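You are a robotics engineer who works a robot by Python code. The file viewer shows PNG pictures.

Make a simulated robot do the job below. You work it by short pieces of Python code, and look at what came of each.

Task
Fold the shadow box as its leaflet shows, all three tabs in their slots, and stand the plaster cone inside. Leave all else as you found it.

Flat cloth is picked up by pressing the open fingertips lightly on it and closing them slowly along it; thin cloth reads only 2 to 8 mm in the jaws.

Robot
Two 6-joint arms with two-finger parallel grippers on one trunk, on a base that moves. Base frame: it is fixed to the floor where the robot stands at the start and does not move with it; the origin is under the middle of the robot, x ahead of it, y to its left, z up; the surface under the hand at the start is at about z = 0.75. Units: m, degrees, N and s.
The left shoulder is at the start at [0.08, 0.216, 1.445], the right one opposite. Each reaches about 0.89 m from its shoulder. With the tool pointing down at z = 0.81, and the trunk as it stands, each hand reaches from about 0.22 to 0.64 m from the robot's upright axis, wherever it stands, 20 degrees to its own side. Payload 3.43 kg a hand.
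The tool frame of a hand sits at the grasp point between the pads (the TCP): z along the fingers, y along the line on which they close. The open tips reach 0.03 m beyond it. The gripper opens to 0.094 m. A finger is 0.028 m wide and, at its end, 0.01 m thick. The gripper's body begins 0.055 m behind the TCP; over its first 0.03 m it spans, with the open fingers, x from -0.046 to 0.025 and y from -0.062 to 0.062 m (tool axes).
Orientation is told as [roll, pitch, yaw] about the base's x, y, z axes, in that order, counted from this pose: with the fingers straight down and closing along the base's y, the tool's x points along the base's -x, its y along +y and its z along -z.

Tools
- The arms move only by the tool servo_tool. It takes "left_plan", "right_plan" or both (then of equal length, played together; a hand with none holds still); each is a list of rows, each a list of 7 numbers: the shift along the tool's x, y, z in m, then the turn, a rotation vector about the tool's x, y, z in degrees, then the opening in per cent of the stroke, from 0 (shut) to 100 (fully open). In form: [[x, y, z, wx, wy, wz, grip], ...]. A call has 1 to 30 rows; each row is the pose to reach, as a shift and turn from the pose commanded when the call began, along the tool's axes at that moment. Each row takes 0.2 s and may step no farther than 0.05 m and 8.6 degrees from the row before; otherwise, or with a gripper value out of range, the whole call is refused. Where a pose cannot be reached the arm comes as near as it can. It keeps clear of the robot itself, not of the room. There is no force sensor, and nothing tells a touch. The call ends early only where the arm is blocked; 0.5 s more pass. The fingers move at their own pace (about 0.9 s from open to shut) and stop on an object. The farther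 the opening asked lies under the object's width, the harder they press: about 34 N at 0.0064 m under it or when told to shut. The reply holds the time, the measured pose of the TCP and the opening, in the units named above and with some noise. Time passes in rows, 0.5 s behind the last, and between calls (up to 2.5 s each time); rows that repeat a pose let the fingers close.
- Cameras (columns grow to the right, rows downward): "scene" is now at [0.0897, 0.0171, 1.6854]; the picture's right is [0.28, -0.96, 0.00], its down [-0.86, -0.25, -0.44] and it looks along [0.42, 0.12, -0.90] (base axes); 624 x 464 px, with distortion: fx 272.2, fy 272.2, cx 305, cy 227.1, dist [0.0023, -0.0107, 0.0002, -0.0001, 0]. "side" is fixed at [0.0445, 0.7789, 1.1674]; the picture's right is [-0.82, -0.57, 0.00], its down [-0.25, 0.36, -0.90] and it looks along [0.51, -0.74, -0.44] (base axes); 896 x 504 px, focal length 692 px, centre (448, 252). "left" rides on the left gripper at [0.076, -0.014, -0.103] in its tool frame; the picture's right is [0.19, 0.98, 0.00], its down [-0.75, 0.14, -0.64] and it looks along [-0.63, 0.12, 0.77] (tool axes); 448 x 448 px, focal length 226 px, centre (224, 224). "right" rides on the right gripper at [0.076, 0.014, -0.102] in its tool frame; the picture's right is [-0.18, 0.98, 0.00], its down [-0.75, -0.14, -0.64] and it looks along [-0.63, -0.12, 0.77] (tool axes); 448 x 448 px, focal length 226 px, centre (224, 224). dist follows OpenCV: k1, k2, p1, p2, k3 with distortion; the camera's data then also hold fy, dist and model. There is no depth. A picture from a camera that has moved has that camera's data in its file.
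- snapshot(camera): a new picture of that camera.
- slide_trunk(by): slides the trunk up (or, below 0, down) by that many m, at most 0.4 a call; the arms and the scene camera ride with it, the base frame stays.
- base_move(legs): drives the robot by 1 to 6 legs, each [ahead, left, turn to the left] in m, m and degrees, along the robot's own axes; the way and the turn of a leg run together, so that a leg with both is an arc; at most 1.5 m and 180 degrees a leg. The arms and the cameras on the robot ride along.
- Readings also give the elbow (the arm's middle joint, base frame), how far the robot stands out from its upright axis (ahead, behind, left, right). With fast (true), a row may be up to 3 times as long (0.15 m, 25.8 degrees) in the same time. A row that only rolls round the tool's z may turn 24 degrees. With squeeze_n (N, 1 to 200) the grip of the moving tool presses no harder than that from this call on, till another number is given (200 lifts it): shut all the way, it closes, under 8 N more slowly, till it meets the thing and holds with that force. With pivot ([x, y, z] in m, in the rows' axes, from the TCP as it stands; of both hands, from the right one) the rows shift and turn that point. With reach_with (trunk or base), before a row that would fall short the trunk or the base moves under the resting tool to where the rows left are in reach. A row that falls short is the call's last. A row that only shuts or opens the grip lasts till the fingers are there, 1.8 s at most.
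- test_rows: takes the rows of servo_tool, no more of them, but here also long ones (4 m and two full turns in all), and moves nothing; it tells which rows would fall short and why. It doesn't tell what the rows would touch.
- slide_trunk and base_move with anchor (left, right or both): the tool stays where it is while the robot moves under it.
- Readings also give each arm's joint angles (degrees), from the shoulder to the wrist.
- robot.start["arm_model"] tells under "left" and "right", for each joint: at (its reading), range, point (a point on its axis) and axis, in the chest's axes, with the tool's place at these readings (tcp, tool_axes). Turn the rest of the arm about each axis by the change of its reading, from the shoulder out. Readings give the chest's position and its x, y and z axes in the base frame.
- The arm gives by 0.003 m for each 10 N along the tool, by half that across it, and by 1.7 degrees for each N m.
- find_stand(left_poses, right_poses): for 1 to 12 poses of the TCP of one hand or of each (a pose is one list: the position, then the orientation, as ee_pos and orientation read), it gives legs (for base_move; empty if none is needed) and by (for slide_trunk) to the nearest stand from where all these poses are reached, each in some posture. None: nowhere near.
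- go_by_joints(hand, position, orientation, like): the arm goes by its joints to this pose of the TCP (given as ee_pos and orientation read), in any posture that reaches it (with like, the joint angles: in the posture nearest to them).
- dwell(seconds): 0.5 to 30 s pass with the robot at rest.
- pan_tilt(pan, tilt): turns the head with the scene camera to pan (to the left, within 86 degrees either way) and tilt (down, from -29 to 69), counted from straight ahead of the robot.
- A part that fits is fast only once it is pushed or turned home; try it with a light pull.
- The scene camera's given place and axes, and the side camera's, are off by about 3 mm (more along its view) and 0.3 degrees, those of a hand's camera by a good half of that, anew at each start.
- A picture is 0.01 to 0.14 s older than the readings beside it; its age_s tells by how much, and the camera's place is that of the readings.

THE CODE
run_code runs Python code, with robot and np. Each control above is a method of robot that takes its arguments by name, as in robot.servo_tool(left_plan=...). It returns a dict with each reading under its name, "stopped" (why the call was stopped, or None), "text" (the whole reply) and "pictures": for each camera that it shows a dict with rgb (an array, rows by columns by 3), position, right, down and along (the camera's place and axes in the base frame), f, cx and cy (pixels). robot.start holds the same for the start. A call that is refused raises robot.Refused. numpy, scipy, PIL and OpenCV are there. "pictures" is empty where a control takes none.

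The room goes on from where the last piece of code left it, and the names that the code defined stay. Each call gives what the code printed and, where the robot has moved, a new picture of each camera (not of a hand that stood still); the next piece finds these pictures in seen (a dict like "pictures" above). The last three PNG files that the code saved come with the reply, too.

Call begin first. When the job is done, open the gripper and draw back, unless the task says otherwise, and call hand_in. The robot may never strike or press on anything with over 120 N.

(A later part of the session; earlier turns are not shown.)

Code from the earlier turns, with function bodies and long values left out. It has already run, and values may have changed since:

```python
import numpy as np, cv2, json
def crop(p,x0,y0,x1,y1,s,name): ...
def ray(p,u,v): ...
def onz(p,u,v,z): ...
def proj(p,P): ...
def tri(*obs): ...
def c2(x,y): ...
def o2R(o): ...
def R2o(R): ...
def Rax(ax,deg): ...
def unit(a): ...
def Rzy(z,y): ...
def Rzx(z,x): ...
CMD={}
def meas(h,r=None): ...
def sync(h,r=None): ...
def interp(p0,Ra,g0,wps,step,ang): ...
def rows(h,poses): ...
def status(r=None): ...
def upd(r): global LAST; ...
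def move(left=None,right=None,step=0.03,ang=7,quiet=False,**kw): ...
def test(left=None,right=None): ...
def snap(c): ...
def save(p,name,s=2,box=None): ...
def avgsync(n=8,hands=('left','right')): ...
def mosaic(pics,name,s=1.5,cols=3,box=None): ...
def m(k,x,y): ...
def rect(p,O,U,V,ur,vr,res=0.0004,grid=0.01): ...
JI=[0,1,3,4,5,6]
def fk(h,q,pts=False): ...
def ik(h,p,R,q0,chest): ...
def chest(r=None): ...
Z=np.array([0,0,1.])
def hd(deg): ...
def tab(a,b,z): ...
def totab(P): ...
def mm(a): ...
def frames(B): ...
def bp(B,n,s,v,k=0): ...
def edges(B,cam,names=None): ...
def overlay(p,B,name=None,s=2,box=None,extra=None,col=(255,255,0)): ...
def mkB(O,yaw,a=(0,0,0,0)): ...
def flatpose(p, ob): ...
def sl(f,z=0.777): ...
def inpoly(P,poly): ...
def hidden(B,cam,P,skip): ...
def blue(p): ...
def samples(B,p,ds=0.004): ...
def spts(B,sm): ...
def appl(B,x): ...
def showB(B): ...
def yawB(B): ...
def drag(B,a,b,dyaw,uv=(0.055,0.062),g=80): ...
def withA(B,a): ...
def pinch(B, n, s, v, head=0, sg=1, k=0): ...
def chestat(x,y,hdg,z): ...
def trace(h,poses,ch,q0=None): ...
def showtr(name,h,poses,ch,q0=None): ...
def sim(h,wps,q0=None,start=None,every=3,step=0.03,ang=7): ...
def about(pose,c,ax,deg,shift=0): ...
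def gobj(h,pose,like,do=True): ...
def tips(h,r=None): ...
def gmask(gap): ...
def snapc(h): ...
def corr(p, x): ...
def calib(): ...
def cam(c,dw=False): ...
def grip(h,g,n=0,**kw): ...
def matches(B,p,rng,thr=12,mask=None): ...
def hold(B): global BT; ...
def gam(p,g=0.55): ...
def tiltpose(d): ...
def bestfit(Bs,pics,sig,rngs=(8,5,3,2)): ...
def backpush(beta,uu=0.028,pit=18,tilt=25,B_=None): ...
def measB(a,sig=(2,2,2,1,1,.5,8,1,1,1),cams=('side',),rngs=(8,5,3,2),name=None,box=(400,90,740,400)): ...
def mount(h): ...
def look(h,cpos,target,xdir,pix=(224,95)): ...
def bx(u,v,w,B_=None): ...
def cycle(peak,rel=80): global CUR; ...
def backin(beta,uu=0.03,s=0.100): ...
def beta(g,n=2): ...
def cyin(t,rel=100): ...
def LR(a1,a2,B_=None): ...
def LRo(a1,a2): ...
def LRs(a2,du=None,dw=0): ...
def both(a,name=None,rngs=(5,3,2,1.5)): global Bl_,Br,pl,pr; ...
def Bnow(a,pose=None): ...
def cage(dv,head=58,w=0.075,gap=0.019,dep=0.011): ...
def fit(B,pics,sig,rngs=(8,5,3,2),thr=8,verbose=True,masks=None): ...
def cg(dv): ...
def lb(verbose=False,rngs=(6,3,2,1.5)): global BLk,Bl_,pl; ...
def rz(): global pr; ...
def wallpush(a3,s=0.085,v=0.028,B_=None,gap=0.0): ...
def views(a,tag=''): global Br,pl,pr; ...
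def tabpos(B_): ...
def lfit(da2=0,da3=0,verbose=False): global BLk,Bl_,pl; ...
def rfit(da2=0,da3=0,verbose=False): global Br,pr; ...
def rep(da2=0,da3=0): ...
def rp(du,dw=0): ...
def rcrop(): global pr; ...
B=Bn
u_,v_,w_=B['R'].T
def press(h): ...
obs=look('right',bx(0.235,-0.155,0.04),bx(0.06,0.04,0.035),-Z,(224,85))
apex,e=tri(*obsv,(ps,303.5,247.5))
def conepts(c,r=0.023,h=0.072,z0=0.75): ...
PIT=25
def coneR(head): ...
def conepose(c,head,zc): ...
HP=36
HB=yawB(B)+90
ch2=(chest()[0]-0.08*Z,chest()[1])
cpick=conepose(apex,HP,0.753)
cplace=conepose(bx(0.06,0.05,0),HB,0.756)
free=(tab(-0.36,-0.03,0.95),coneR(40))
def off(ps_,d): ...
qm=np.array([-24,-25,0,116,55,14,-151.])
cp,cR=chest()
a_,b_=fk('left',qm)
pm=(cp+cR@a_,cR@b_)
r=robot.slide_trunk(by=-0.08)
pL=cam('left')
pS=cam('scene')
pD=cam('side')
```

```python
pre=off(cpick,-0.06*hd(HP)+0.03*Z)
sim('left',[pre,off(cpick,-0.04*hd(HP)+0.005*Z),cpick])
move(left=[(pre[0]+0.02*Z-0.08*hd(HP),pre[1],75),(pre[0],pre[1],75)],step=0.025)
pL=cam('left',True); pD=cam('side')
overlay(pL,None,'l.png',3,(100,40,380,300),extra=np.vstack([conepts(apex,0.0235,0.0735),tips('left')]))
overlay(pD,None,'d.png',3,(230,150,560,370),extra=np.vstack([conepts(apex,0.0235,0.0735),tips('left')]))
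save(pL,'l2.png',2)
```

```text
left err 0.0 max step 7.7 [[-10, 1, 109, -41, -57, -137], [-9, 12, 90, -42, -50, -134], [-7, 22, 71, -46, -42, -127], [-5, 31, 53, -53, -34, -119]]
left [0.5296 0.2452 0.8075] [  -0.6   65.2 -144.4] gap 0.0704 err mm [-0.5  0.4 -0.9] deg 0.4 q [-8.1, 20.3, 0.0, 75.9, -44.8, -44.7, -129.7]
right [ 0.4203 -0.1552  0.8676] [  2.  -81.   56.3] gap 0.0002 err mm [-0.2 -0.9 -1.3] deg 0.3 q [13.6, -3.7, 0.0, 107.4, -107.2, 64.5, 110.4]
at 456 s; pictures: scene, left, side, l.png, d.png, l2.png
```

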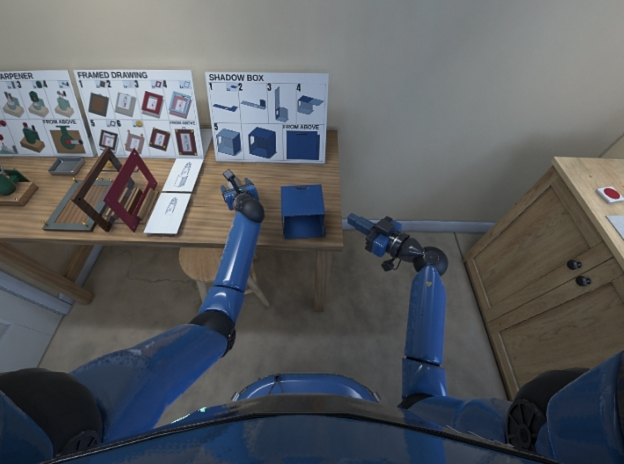

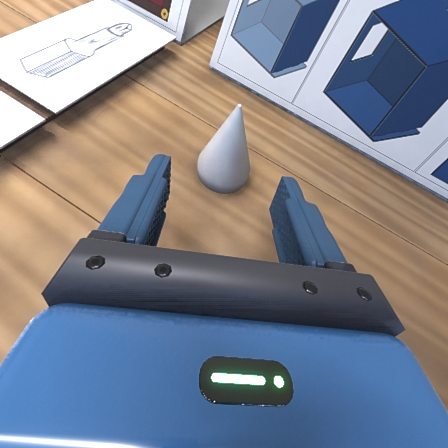

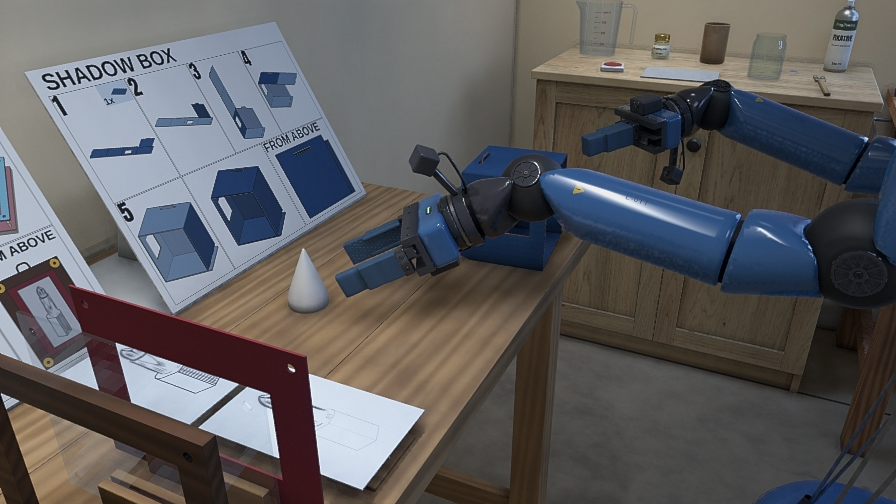

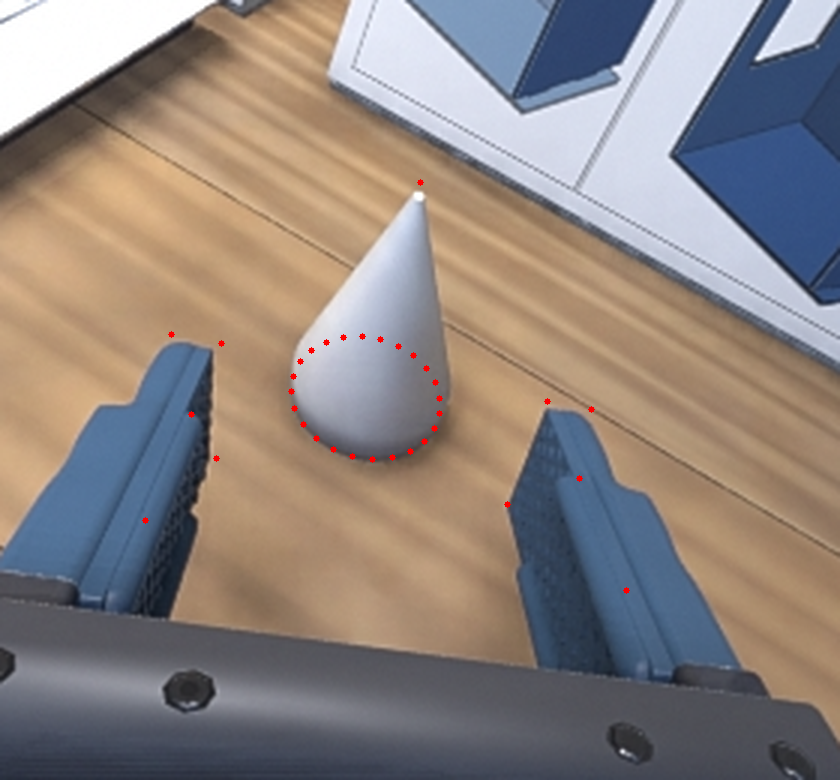

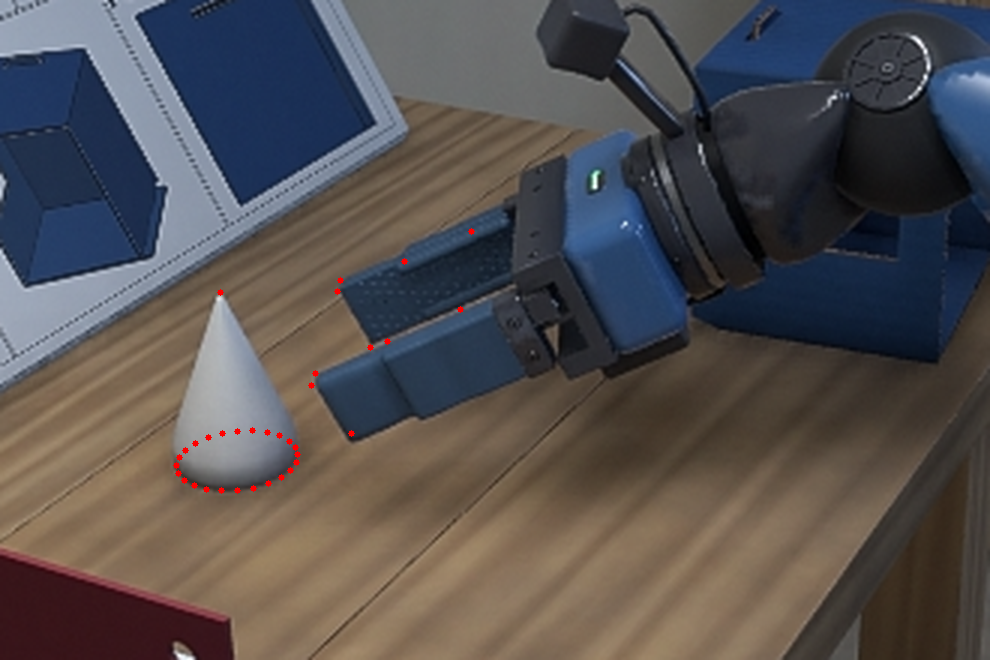

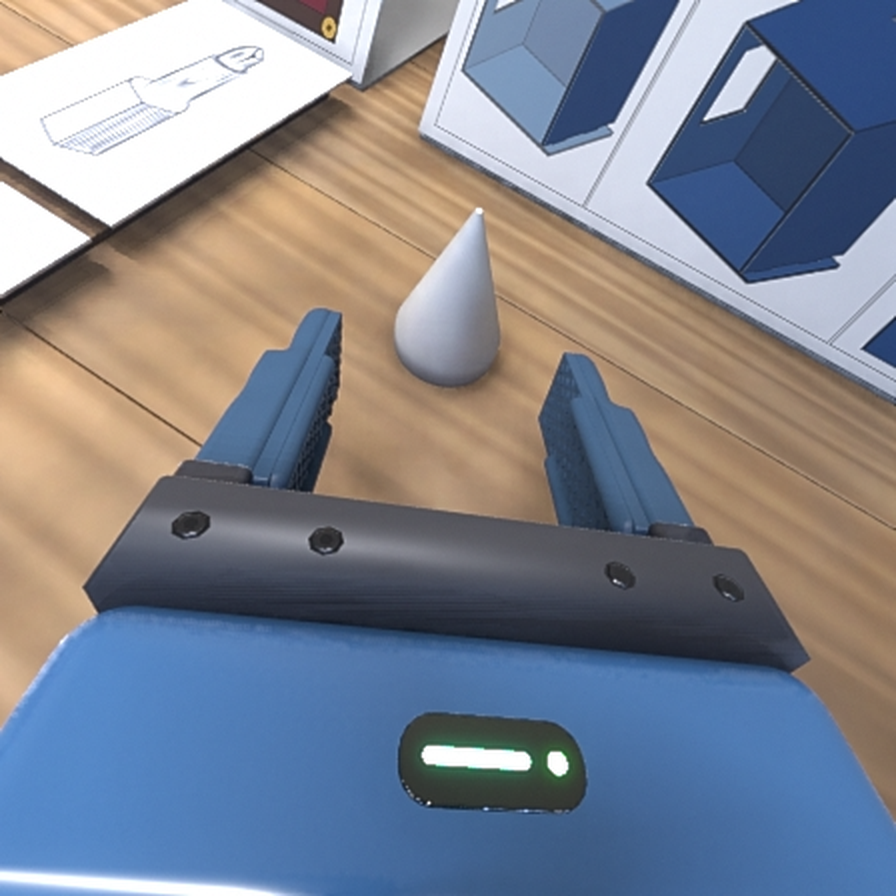

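```python
cpick=off(conepose(apex,HP,0.7535),-0.003*hd(HP))
move(left=[off(cpick,-0.03*hd(HP)+0.012*Z),off(cpick,0.003*Z),cpick],step=0.012)
pL=cam('left',True); pD=cam('side')
print(tips('left').round(4))
overlay(pL,None,'l.png',3,(100,60,380,320),extra=np.vstack([conepts(apex,0.0235,0.0735),tips('left')]))
overlay(pD,None,'d.png',4,(250,170,480,340))
```

```text
left [0.5774 0.2777 0.7785] [  -0.5   65.2 -144.3] gap 0.0704 err mm [ 1.2 -0.6 -0.4] deg 0.3 q [-4.8, 30.9, 0.0, 53.4, -53.0, -34.3, -119.1]
right [ 0.4205 -0.1551  0.8674] [  2.  -80.9  56.3] gap 0.0002 err mm [-0.  -0.8 -1.5] deg 0.2 q [13.6, -3.7, 0.0, 107.4, -107.2, 64.5, 110.4]
[[0.5833 0.3256 0.7786]
 [0.5737 0.3187 0.7532]
 [0.5774 0.3336 0.7786]
 [0.5613 0.3095 0.7912]
 [0.5394 0.2934 0.8039]
 [0.6248 0.2687 0.7783]
 [0.6152 0.2618 0.7529]
 [0.6307 0.2606 0.7783]
 [0.6029 0.2526 0.791 ]
 [0.5809 0.2365 0.8036]]
at 458 s; pictures: scene, left, side, l.png, d.png
```

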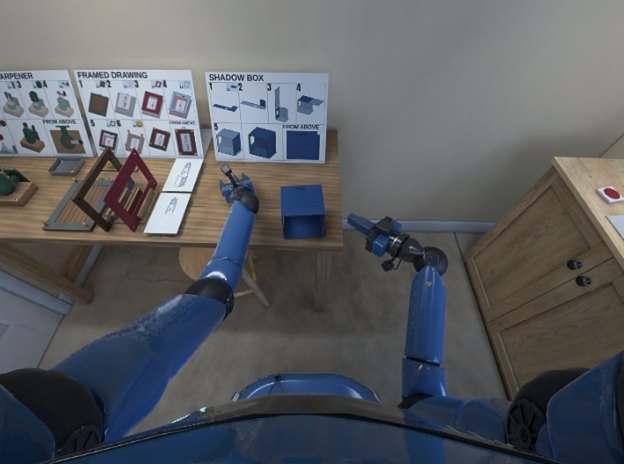

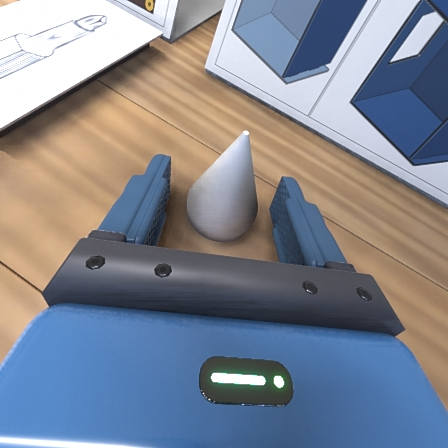

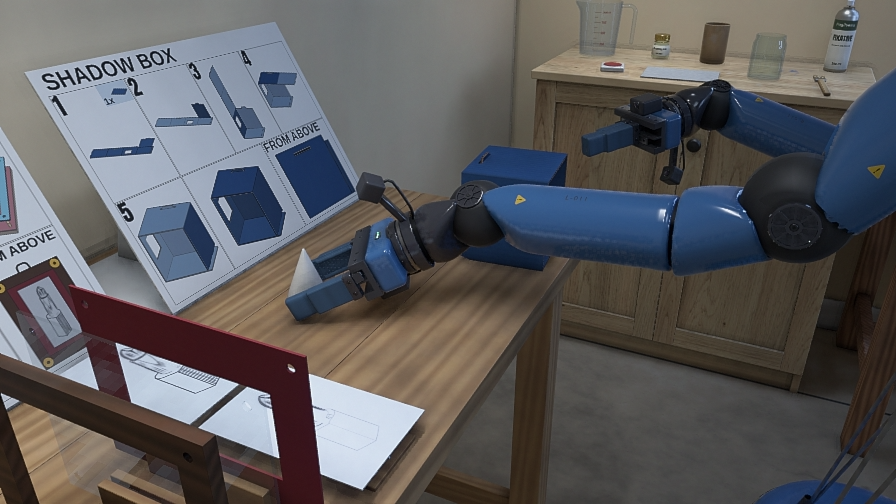

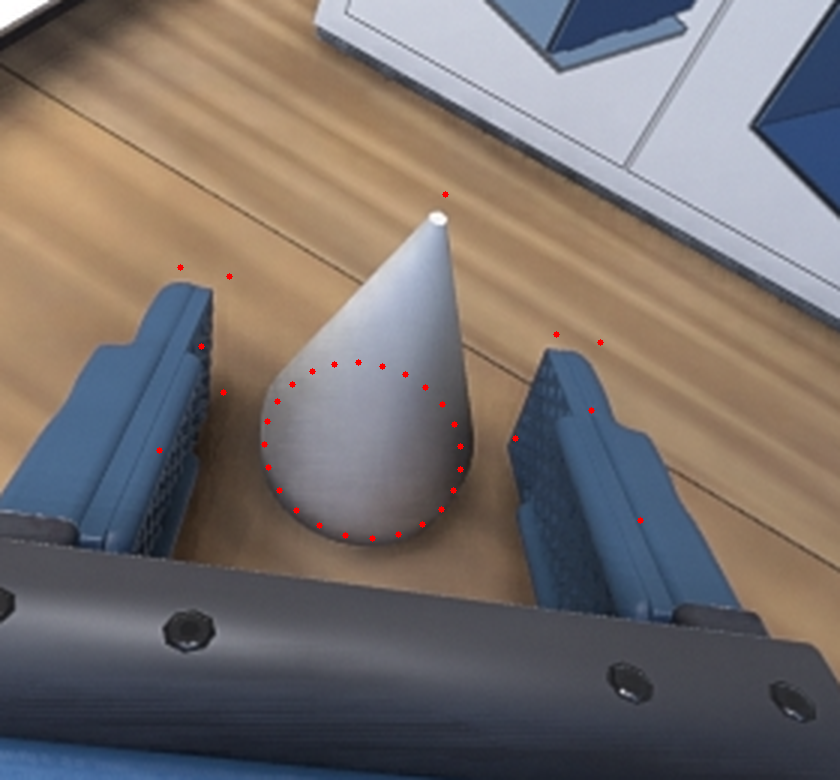

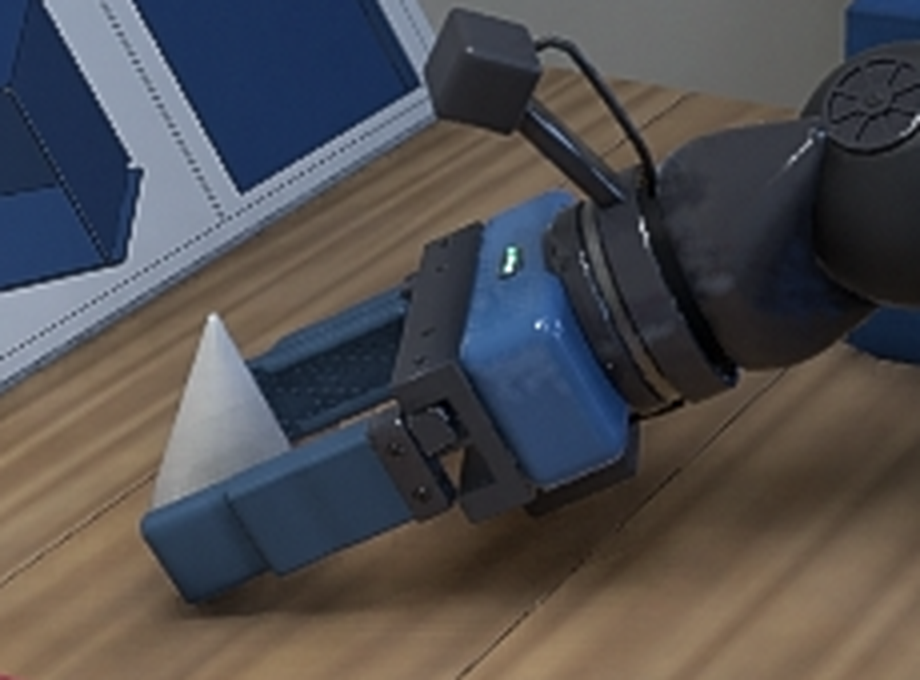

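```python
cpick=off(cpick,0.001*hd(HP)-0.0005*Z)
move(left=[(cpick[0],cpick[1],62)],step=0.01,quiet=True)
grip('left',0,1,squeeze_n=20)
p0=cam('left',True); m0=meas('left')
move(left=[off(cpick,0.004*Z),off(cpick,0.02*Z)],step=0.005)
pL=cam('left',True); pD=cam('side')
save(p0,'l0.png',3,(100,60,380,320)); save(pL,'l.png',3,(100,60,380,320))
overlay(pD,None,'d.png',4,(250,170,480,340))
```

```text
left [0.5784 0.2794 0.7771] [  -0.6   65.  -144.4] gap 0.0463 err mm [ 1.4  0.5 -1.3] deg 0.3 q [-4.8, 31.2, 0.0, 52.9, -53.2, -34.2, -118.9]
right [ 0.4206 -0.1551  0.8674] [  2.  -80.9  56.3] gap 0.0002 err mm [ 0.1 -0.8 -1.5] deg 0.2 q [13.6, -3.7, 0.0, 107.4, -107.2, 64.5, 110.4]
left [0.5765 0.2779 0.7981] [  -0.6   65.  -144.4] gap 0.0463 err mm [-0.5 -1.  -0.3] deg 0.3 q [-4.8, 30.1, 0.0, 58.4, -48.2, -37.0, -124.9]
right [ 0.4206 -0.155   0.8674] [  2.  -80.9  56.3] gap 0.0002 err mm [ 0.1 -0.7 -1.5] deg 0.2 q [13.6, -3.7, 0.0, 107.4, -107.2, 64.5, 110.4]
at 462 s; pictures: scene, left, side, l0.png, l.png, d.png
```

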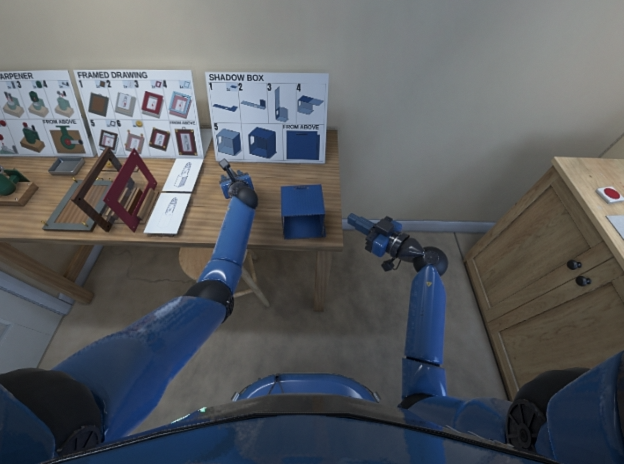

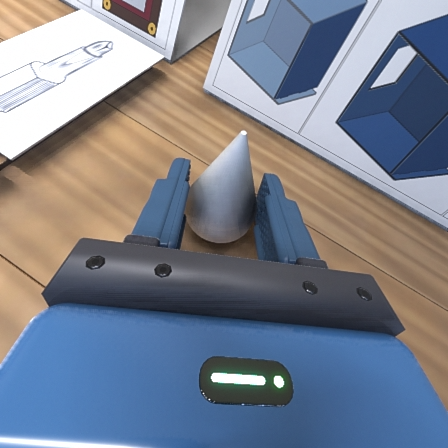

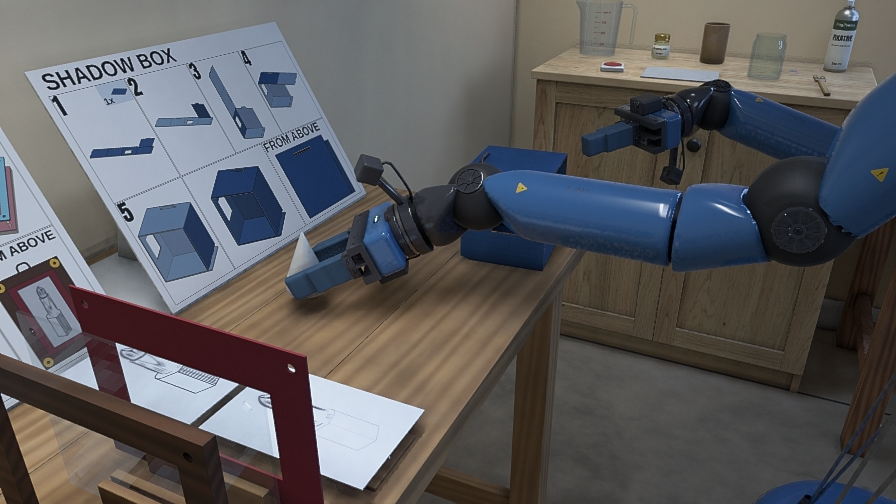

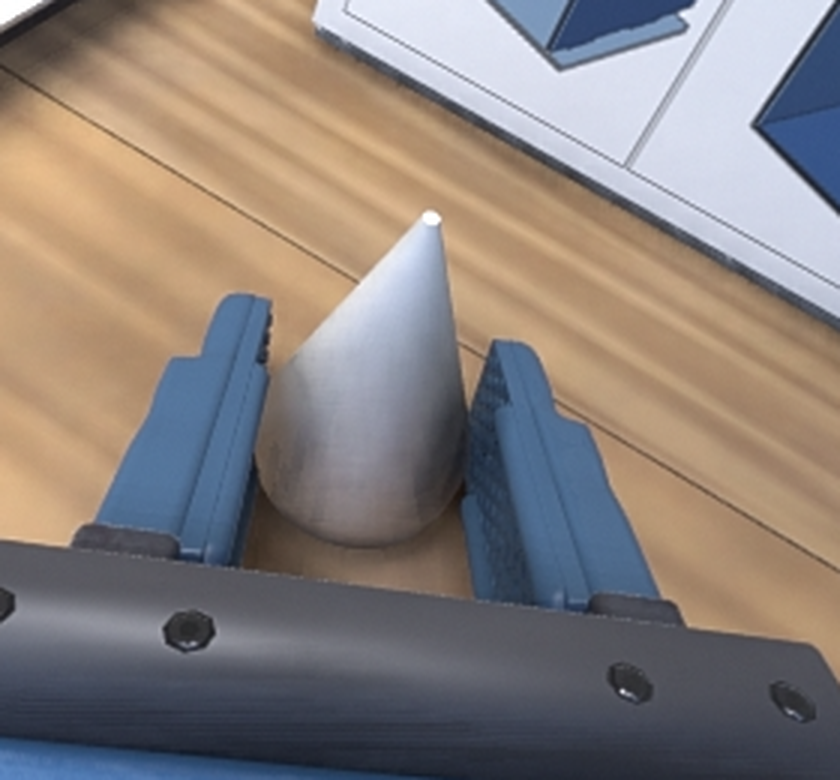

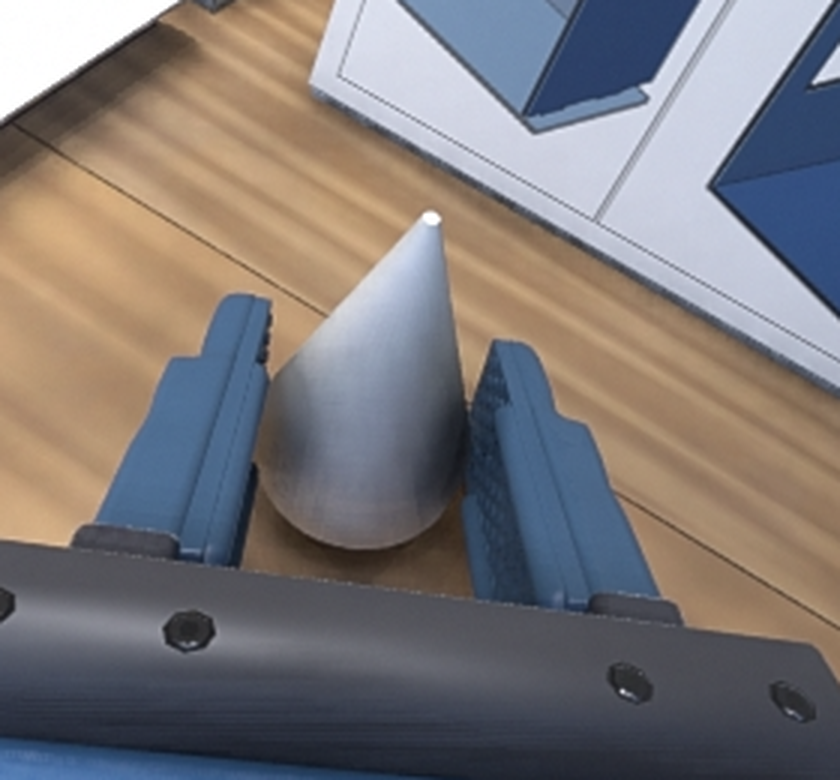

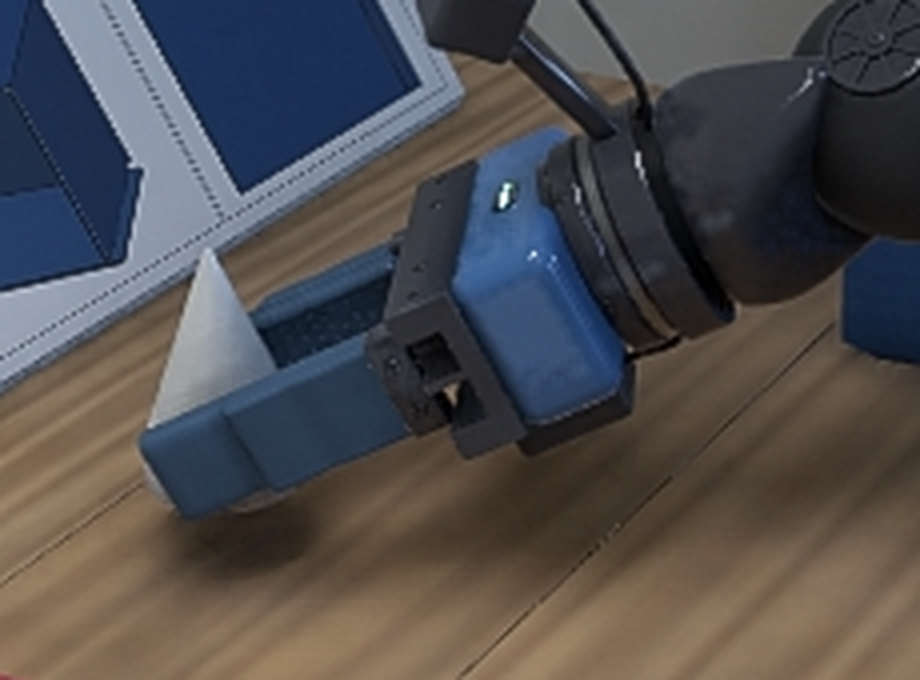

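```python
cb_t=m0[1].T@(np.r_[apex[:2],0.750]-m0[0]); print(cb_t)
def cpose(u,v,zb,head=HB):
    R=coneR(head); P=bx(u,v,0); P[2]=zb
    return P-R@cb_t,R
cplace=cpose(0.06,0.05,0.753)
print(cplace[0])
def tobox(P): return (np.atleast_2d(P)-bx(0,0,0))@np.stack([u_,v_,w_],1)
body=np.array([[x,y,z] for x in(-0.046,0.025) for y in(-0.062,0.062) for z in(-0.055,-0.085)]+[[0.076+dx,-0.014,-0.103+dz] for dx in(-0.02,0.02) for dz in(-0.02,0.02)])
print(tobox(cplace[0]+body@cplace[1].T).round(3))
W=[off(cpick,0.035*Z-0.02*hd(HP)),(tab(-0.33,0.03,0.82),coneR(30)),(tab(-0.28,-0.06,0.815),coneR(24)),cpose(0.0,-0.065,0.775,18),cpose(0.06,-0.06,0.77),cpose(0.06,-0.01,0.765),cpose(0.06,0.05,0.762),cplace]
for w in W: print(tobox(w[0]).round(3), totab(w[0]).round(3))
sim('left',W,every=2)
print(test(left=W))
print(meas('right'), obs)
```

```text
[-0.0192 -0.0003  0.023 ]
[0.452  0.0062 0.7801]
[[-0.002 -0.032  0.01 ]
 [-0.002 -0.059  0.023]
 [ 0.122 -0.032  0.01 ]
 [ 0.122 -0.059  0.023]
 [-0.002 -0.002  0.075]
 [-0.002 -0.029  0.087]
 [ 0.122 -0.002  0.075]
 [ 0.122 -0.029  0.087]
 [ 0.046 -0.051  0.131]
 [ 0.046 -0.014  0.115]
 [ 0.046 -0.034  0.168]
 [ 0.046  0.003  0.151]]
[[-0.164  0.209  0.062]] [-0.363  0.214  0.813]
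[[-0.148  0.023  0.069]] [-0.33  0.03  0.82]
[[-0.107 -0.071  0.064]] [-0.28  -0.06   0.815]
[[ 0.001 -0.078  0.051]] [-0.172 -0.057  0.802]
[[ 0.06  -0.073  0.046]] [-0.113 -0.046  0.797]
[[ 0.06  -0.023  0.041]] [-0.118  0.003  0.792]
[[0.06  0.037 0.038]] [-0.123  0.063  0.789]
[[0.06  0.037 0.029]] [-0.123  0.063  0.78 ]
left err 0.0 max step 8.0 [[-6, 21, 76, -42, -43, -133], [-7, 12, 89, -38, -46, -138], [-9, 4, 100, -37, -48, -140], [-11, -5, 110, -36, -49, -141], [-16, -12, 116, -38, -50, -139], [-22, -18, 121, -42, -50, -134], [-31, -16, 117, -47, -55, -128], [-39, -12, 113, -51, -58, -123], [-45, -6, 106, -52, -60, -121], [-39, 0, 100, -49, -54, -124], [-35, 5, 94, -47, -50, -127], [-33, 7, 89, -48, -47, -126]]
every row is in reach
{'stopped': None, 'text': 'every row is in reach', 'every row is in reach': '', 'pictures': {}}
(array([ 0.4206, -0.155 ,  0.8674]), array([[-0.0878, -0.8506,  0.5185],
       [-0.1316,  0.5258,  0.8403],
       [-0.9874,  0.0055, -0.1581]])) (array([ 0.3813, -0.1234,  0.8489]), array([[-0.0885, -0.8503,  0.5188],
       [-0.135 ,  0.5263,  0.8395],
       [-0.9869,  0.0043, -0.1614]]))
at 462 s; pictures: scene, side
```

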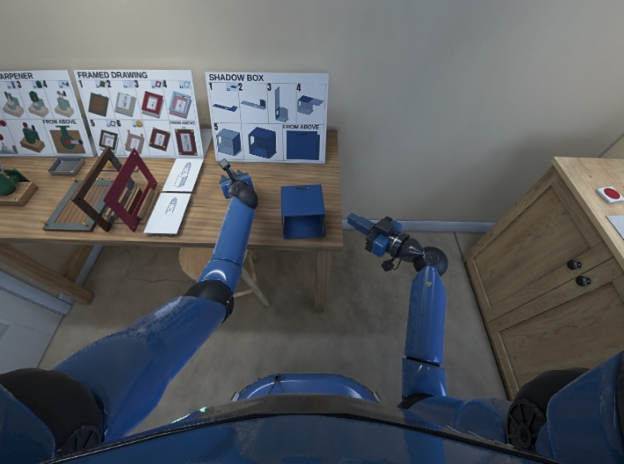

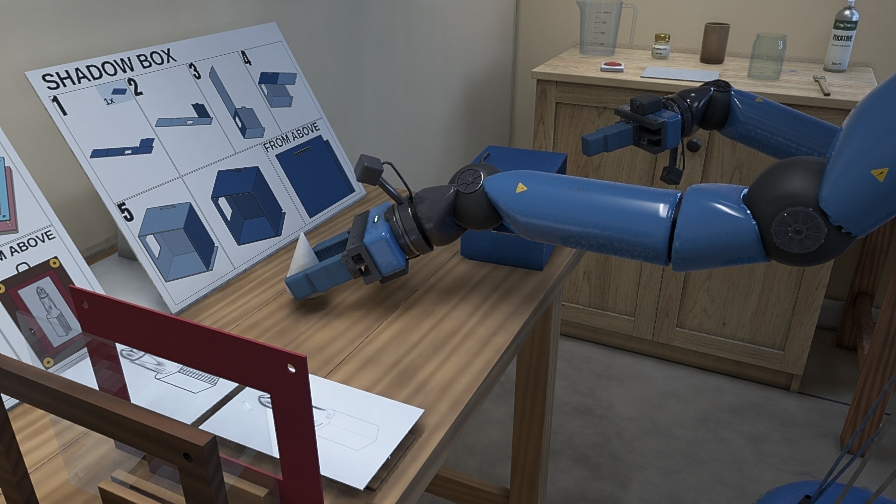

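```python
move(left=W[:3],step=0.018,ang=4)
pS=cam('scene'); save(pS,'s0.png',4,(190,150,400,320))
move(left=W[3:5],step=0.015,ang=4)
pL=cam('left',True); pR=cam('right'); pS=cam('scene')
overlay(pL,B,'l.png',2); overlay(pR,B,'r.png',2); save(pS,'s.png',4,(220,160,430,330))
```

```text
left [0.3045 0.1393 0.8156] [  -0.4   65.1 -156.3] gap 0.0463 err mm [-0.1 -1.   0.6] deg 0.2 q [-22.3, -18.3, 0.0, 120.9, -42.6, -50.9, -133.5]
right [ 0.4204 -0.1551  0.8675] [  2.  -80.9  56.3] gap 0.0002 err mm [-0.1 -0.8 -1.4] deg 0.2 q [13.6, -3.7, 0.0, 107.4, -107.2, 64.5, 110.4]
left [ 0.3457 -0.0236  0.7988] [   0.2   64.8 -165. ] gap 0.0463 err mm [ 0.  -1.6  1.7] deg 0.2 q [-45.1, -5.4, 0.0, 106.6, -51.9, -59.7, -121.4]
right [ 0.4204 -0.155   0.8675] [  2.  -80.9  56.3] gap 0.0002 err mm [-0.1 -0.7 -1.4] deg 0.2 q [13.6, -3.7, 0.0, 107.4, -107.2, 64.5, 110.4]
at 470 s; pictures: scene, left, side, l.png, r.png, s.png
```

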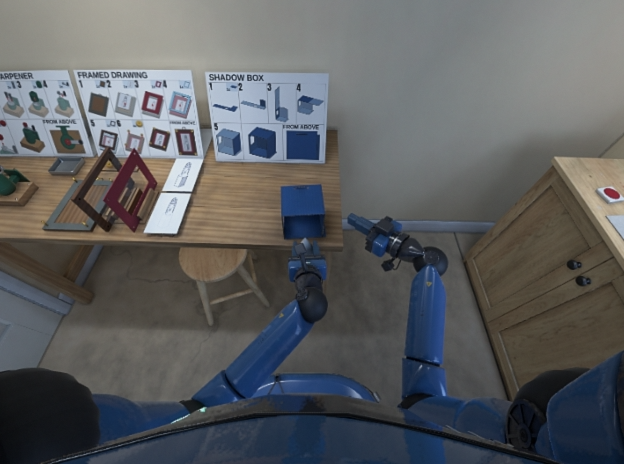

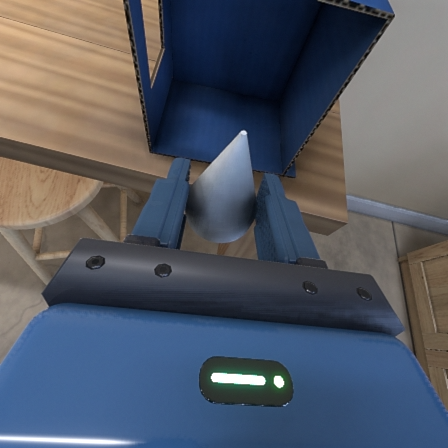

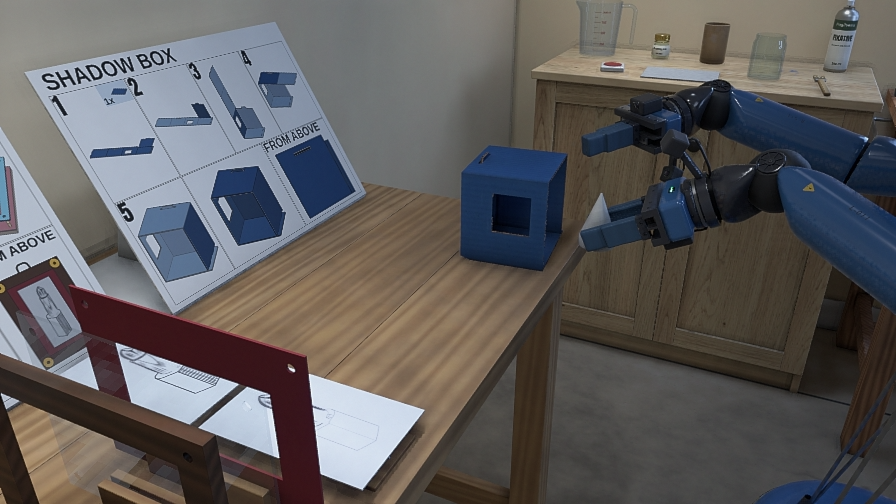

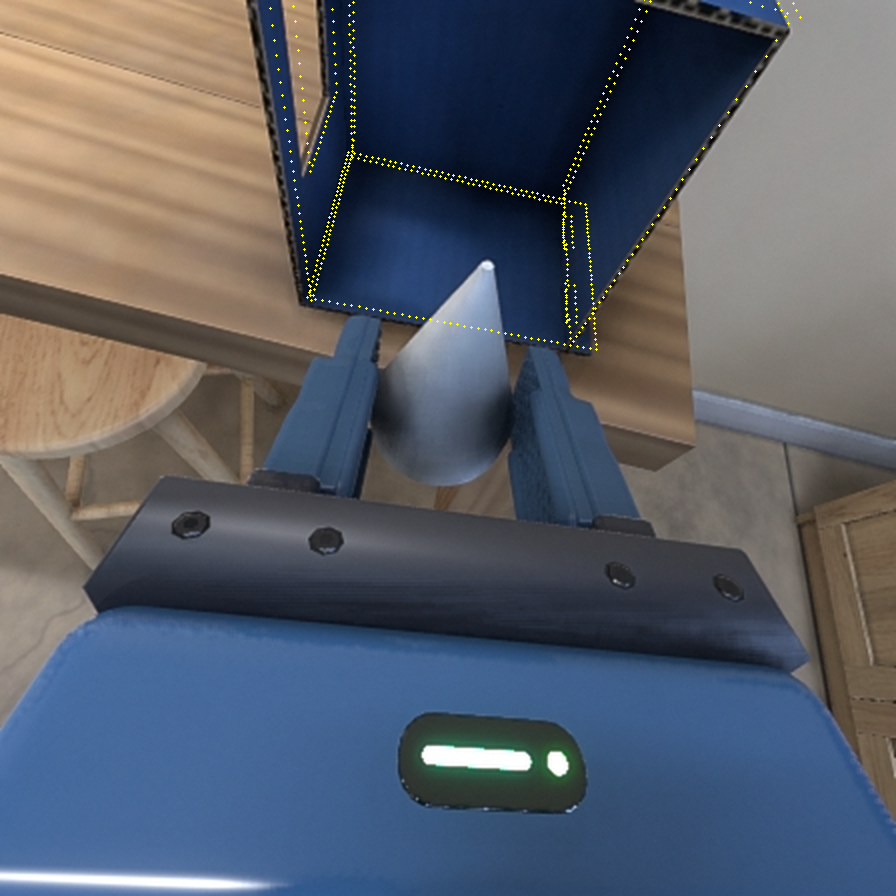

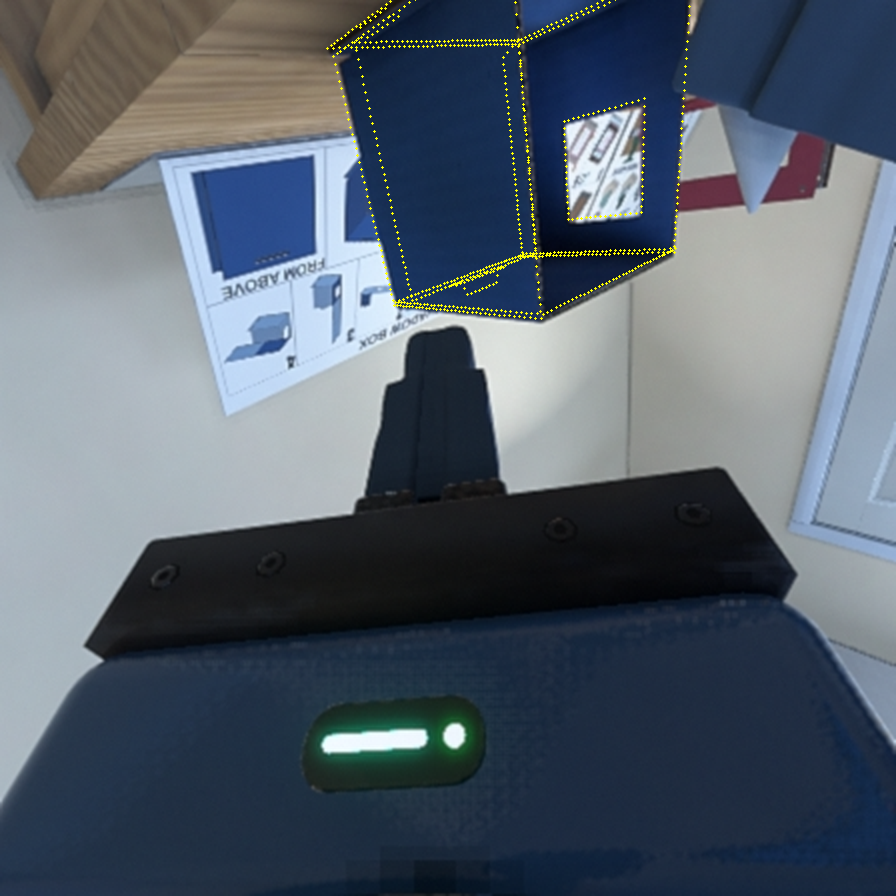

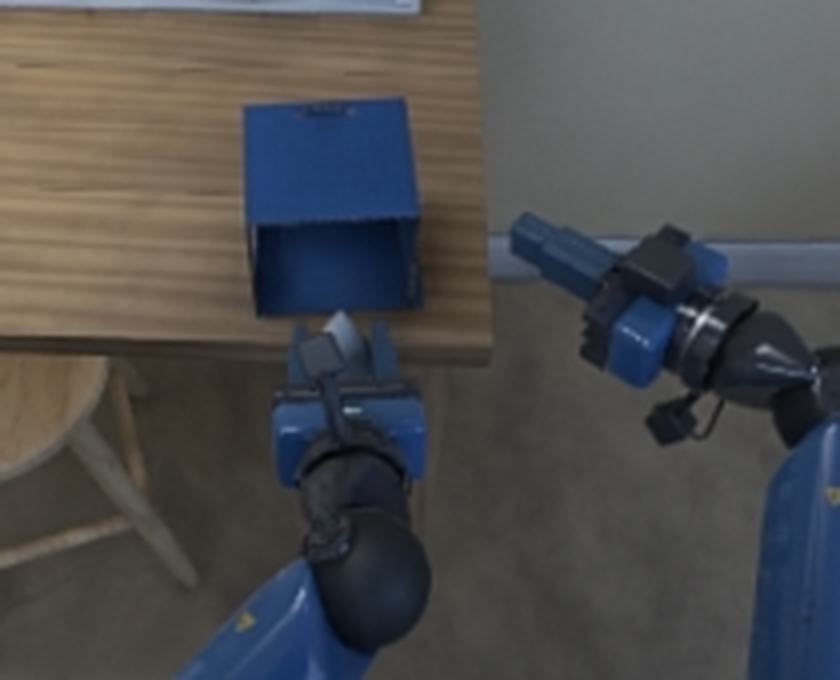

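```python
move(left=[cpose(0.059,-0.01,0.765),cpose(0.059,0.028,0.763)],step=0.012)
pL=cam('left',True); pR=cam('right'); pD=cam('side')
m=meas('left'); print('cone base in box',tobox(m[0]+m[1]@cb_t).round(4)); print(tobox(m[0]+body@m[1].T).round(3))
overlay(pL,B,'l.png',2); overlay(pR,None,'r.png',4,(220,0,448,200)); overlay(pD,None,'d.png',4,(450,120,700,290))
```

```text
left [0.4291 0.0029 0.7905] [   0.1   64.8 -165. ] gap 0.0463 err mm [-1.4  1.4  0.4] deg 0.2 q [-34.9, 4.1, 0.0, 94.8, -46.8, -50.5, -127.2]
right [ 0.4207 -0.1551  0.8673] [  2.2 -80.9  56.2] gap 0.0002 err mm [ 0.2 -0.8 -1.6] deg 0.3 q [13.6, -3.7, 0.0, 107.4, -107.3, 64.5, 110.4]
cone base in box [[0.0572 0.0265 0.012 ]]
[[-0.004 -0.055  0.021]
 [-0.004 -0.083  0.034]
 [ 0.12  -0.055  0.021]
 [ 0.12  -0.083  0.034]
 [-0.004 -0.025  0.085]
 [-0.004 -0.052  0.098]
 [ 0.12  -0.025  0.085]
 [ 0.12  -0.052  0.098]
 [ 0.044 -0.074  0.142]
 [ 0.043 -0.037  0.125]
 [ 0.043 -0.057  0.178]
 [ 0.043 -0.02   0.161]]
at 472 s; pictures: scene, left, side, l.png, r.png, d.png
```

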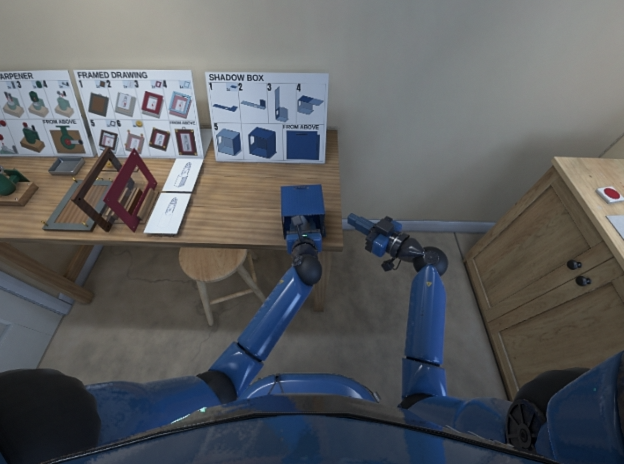

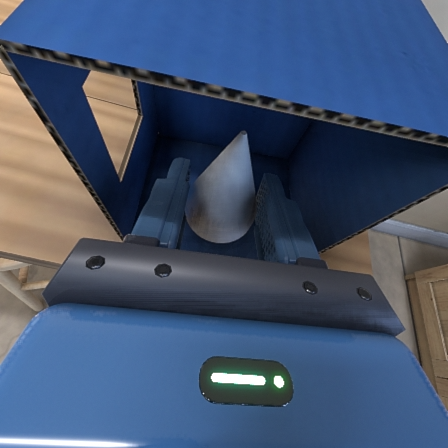

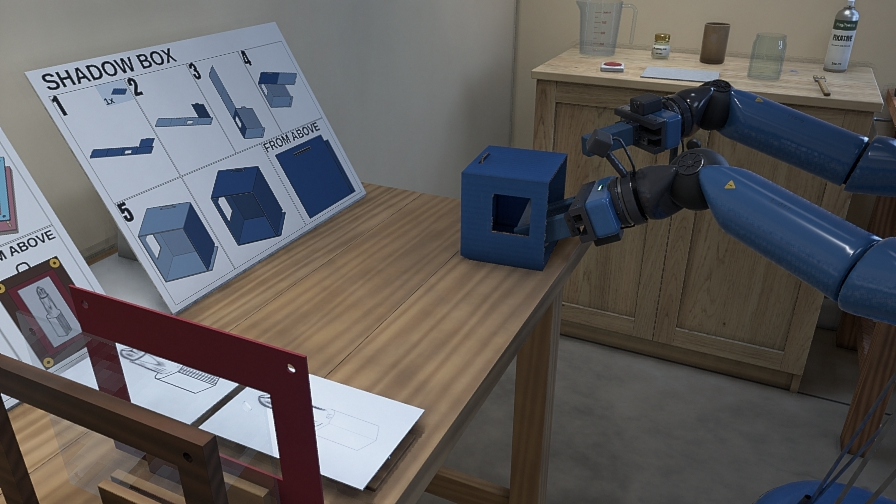

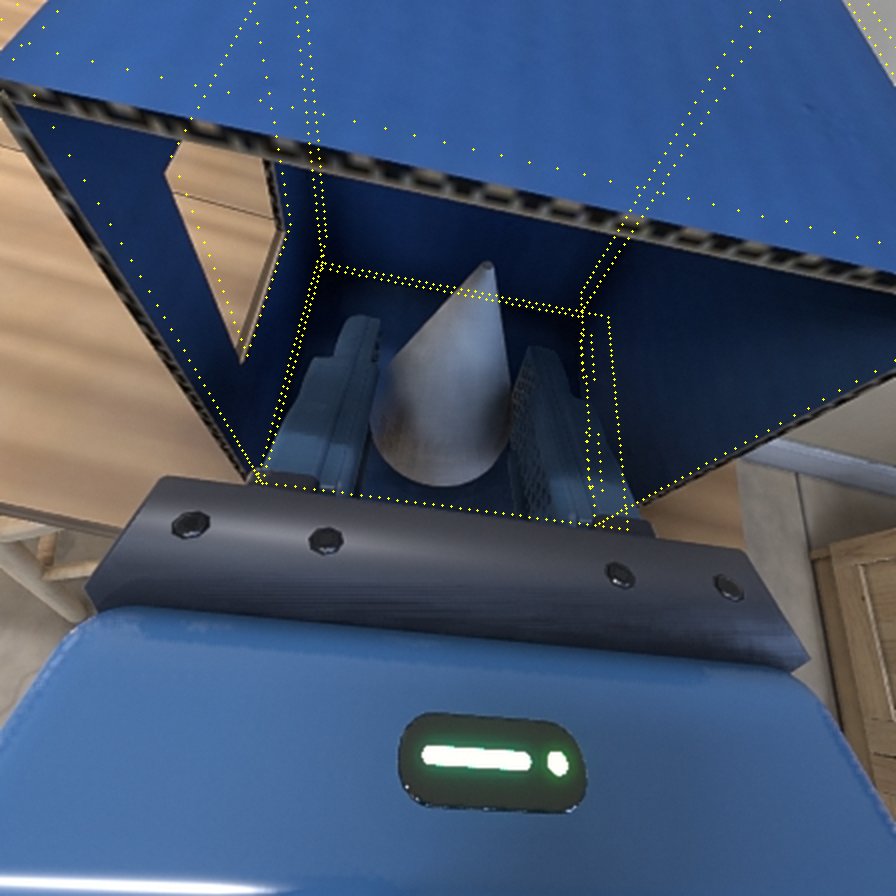

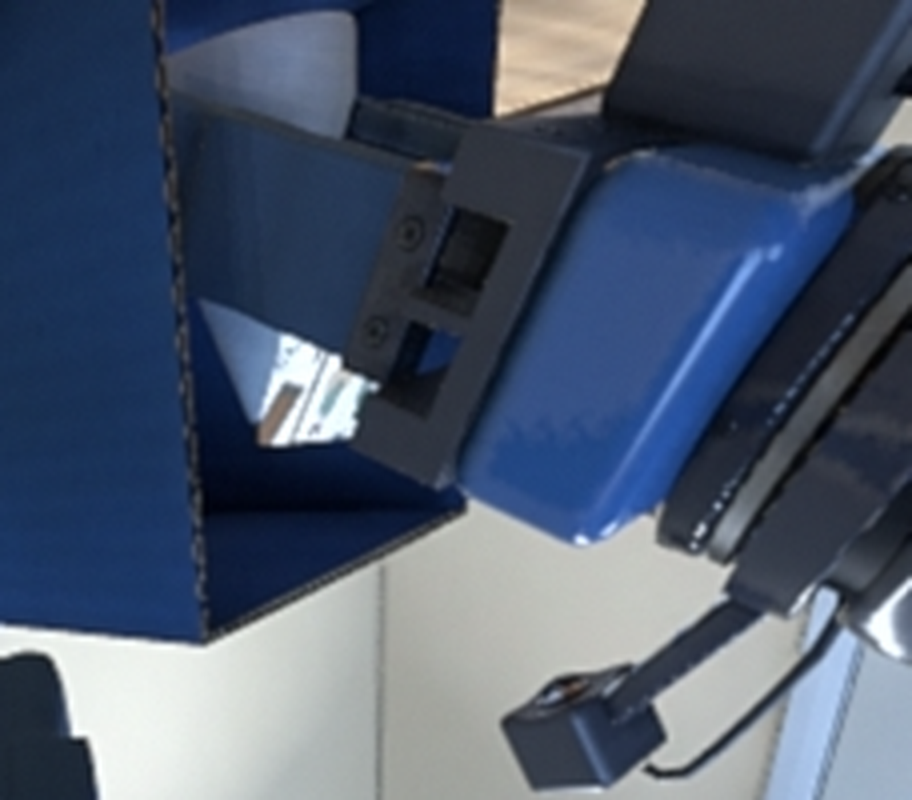

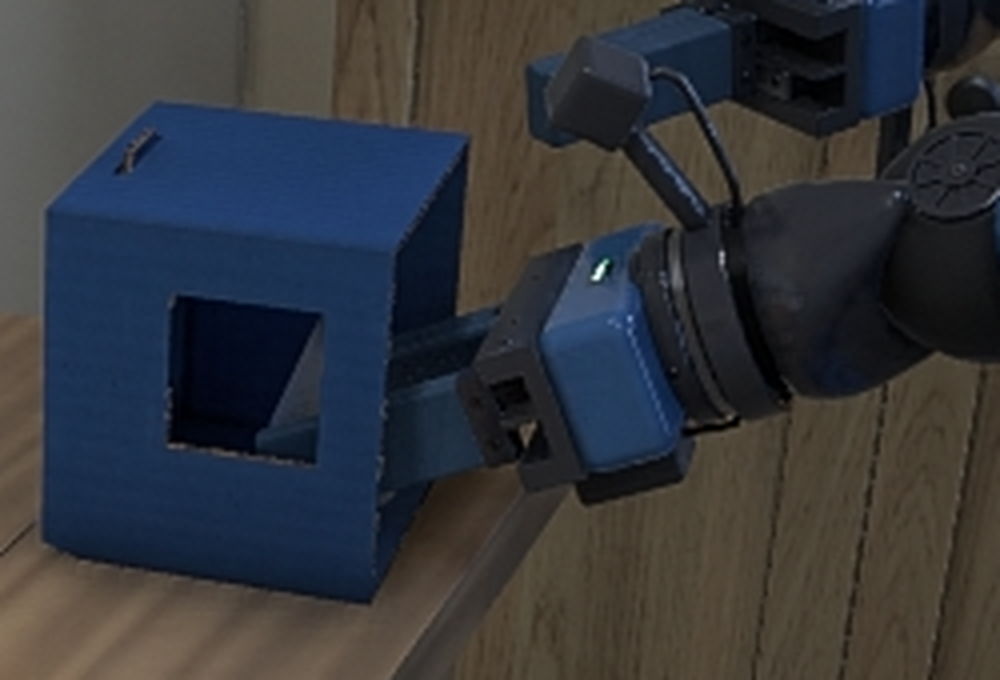

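```python
Bl=fit(B,[pL],[5,5,5,0.3,0.3,0.5,0,0,0,0],rngs=(20,12,8,4,2))
overlay(pL,Bl,'l0.png',2)
print(B,Bl)
```

```text
fit dx [-1.72  0.65 -1.85 -0.03 -0.18  0.17  0.    0.    0.    0.  ] sd [0.17 0.09 0.17 0.08 0.11 0.13 0.   0.   0.   0.  ] med 0.19 {'left': 50, 'roof': 24, 'right': 15}
  O(table) [-0.1808  0.0188  0.7493] rpy [  0.17  -0.08 -74.98] ang [90.  90.2 89.9 90. ]
{'O': array([0.4005, 0.0549, 0.7514]), 'R': array([[ 0.2563,  0.9666,  0.    ],
       [-0.9666,  0.2563,  0.    ],
       [ 0.    ,  0.    ,  1.    ]]), 'a': array([90. , 90.2, 89.9, 90. ])} {'O': array([0.3987, 0.0554, 0.7493]), 'R': array([[ 0.2591,  0.9658, -0.0032],
       [-0.9659,  0.2591,  0.0005],
       [ 0.0013,  0.0029,  1.    ]]), 'a': array([90. , 90.2, 89.9, 90. ])}
at 472 s; pictures: l0.png
```

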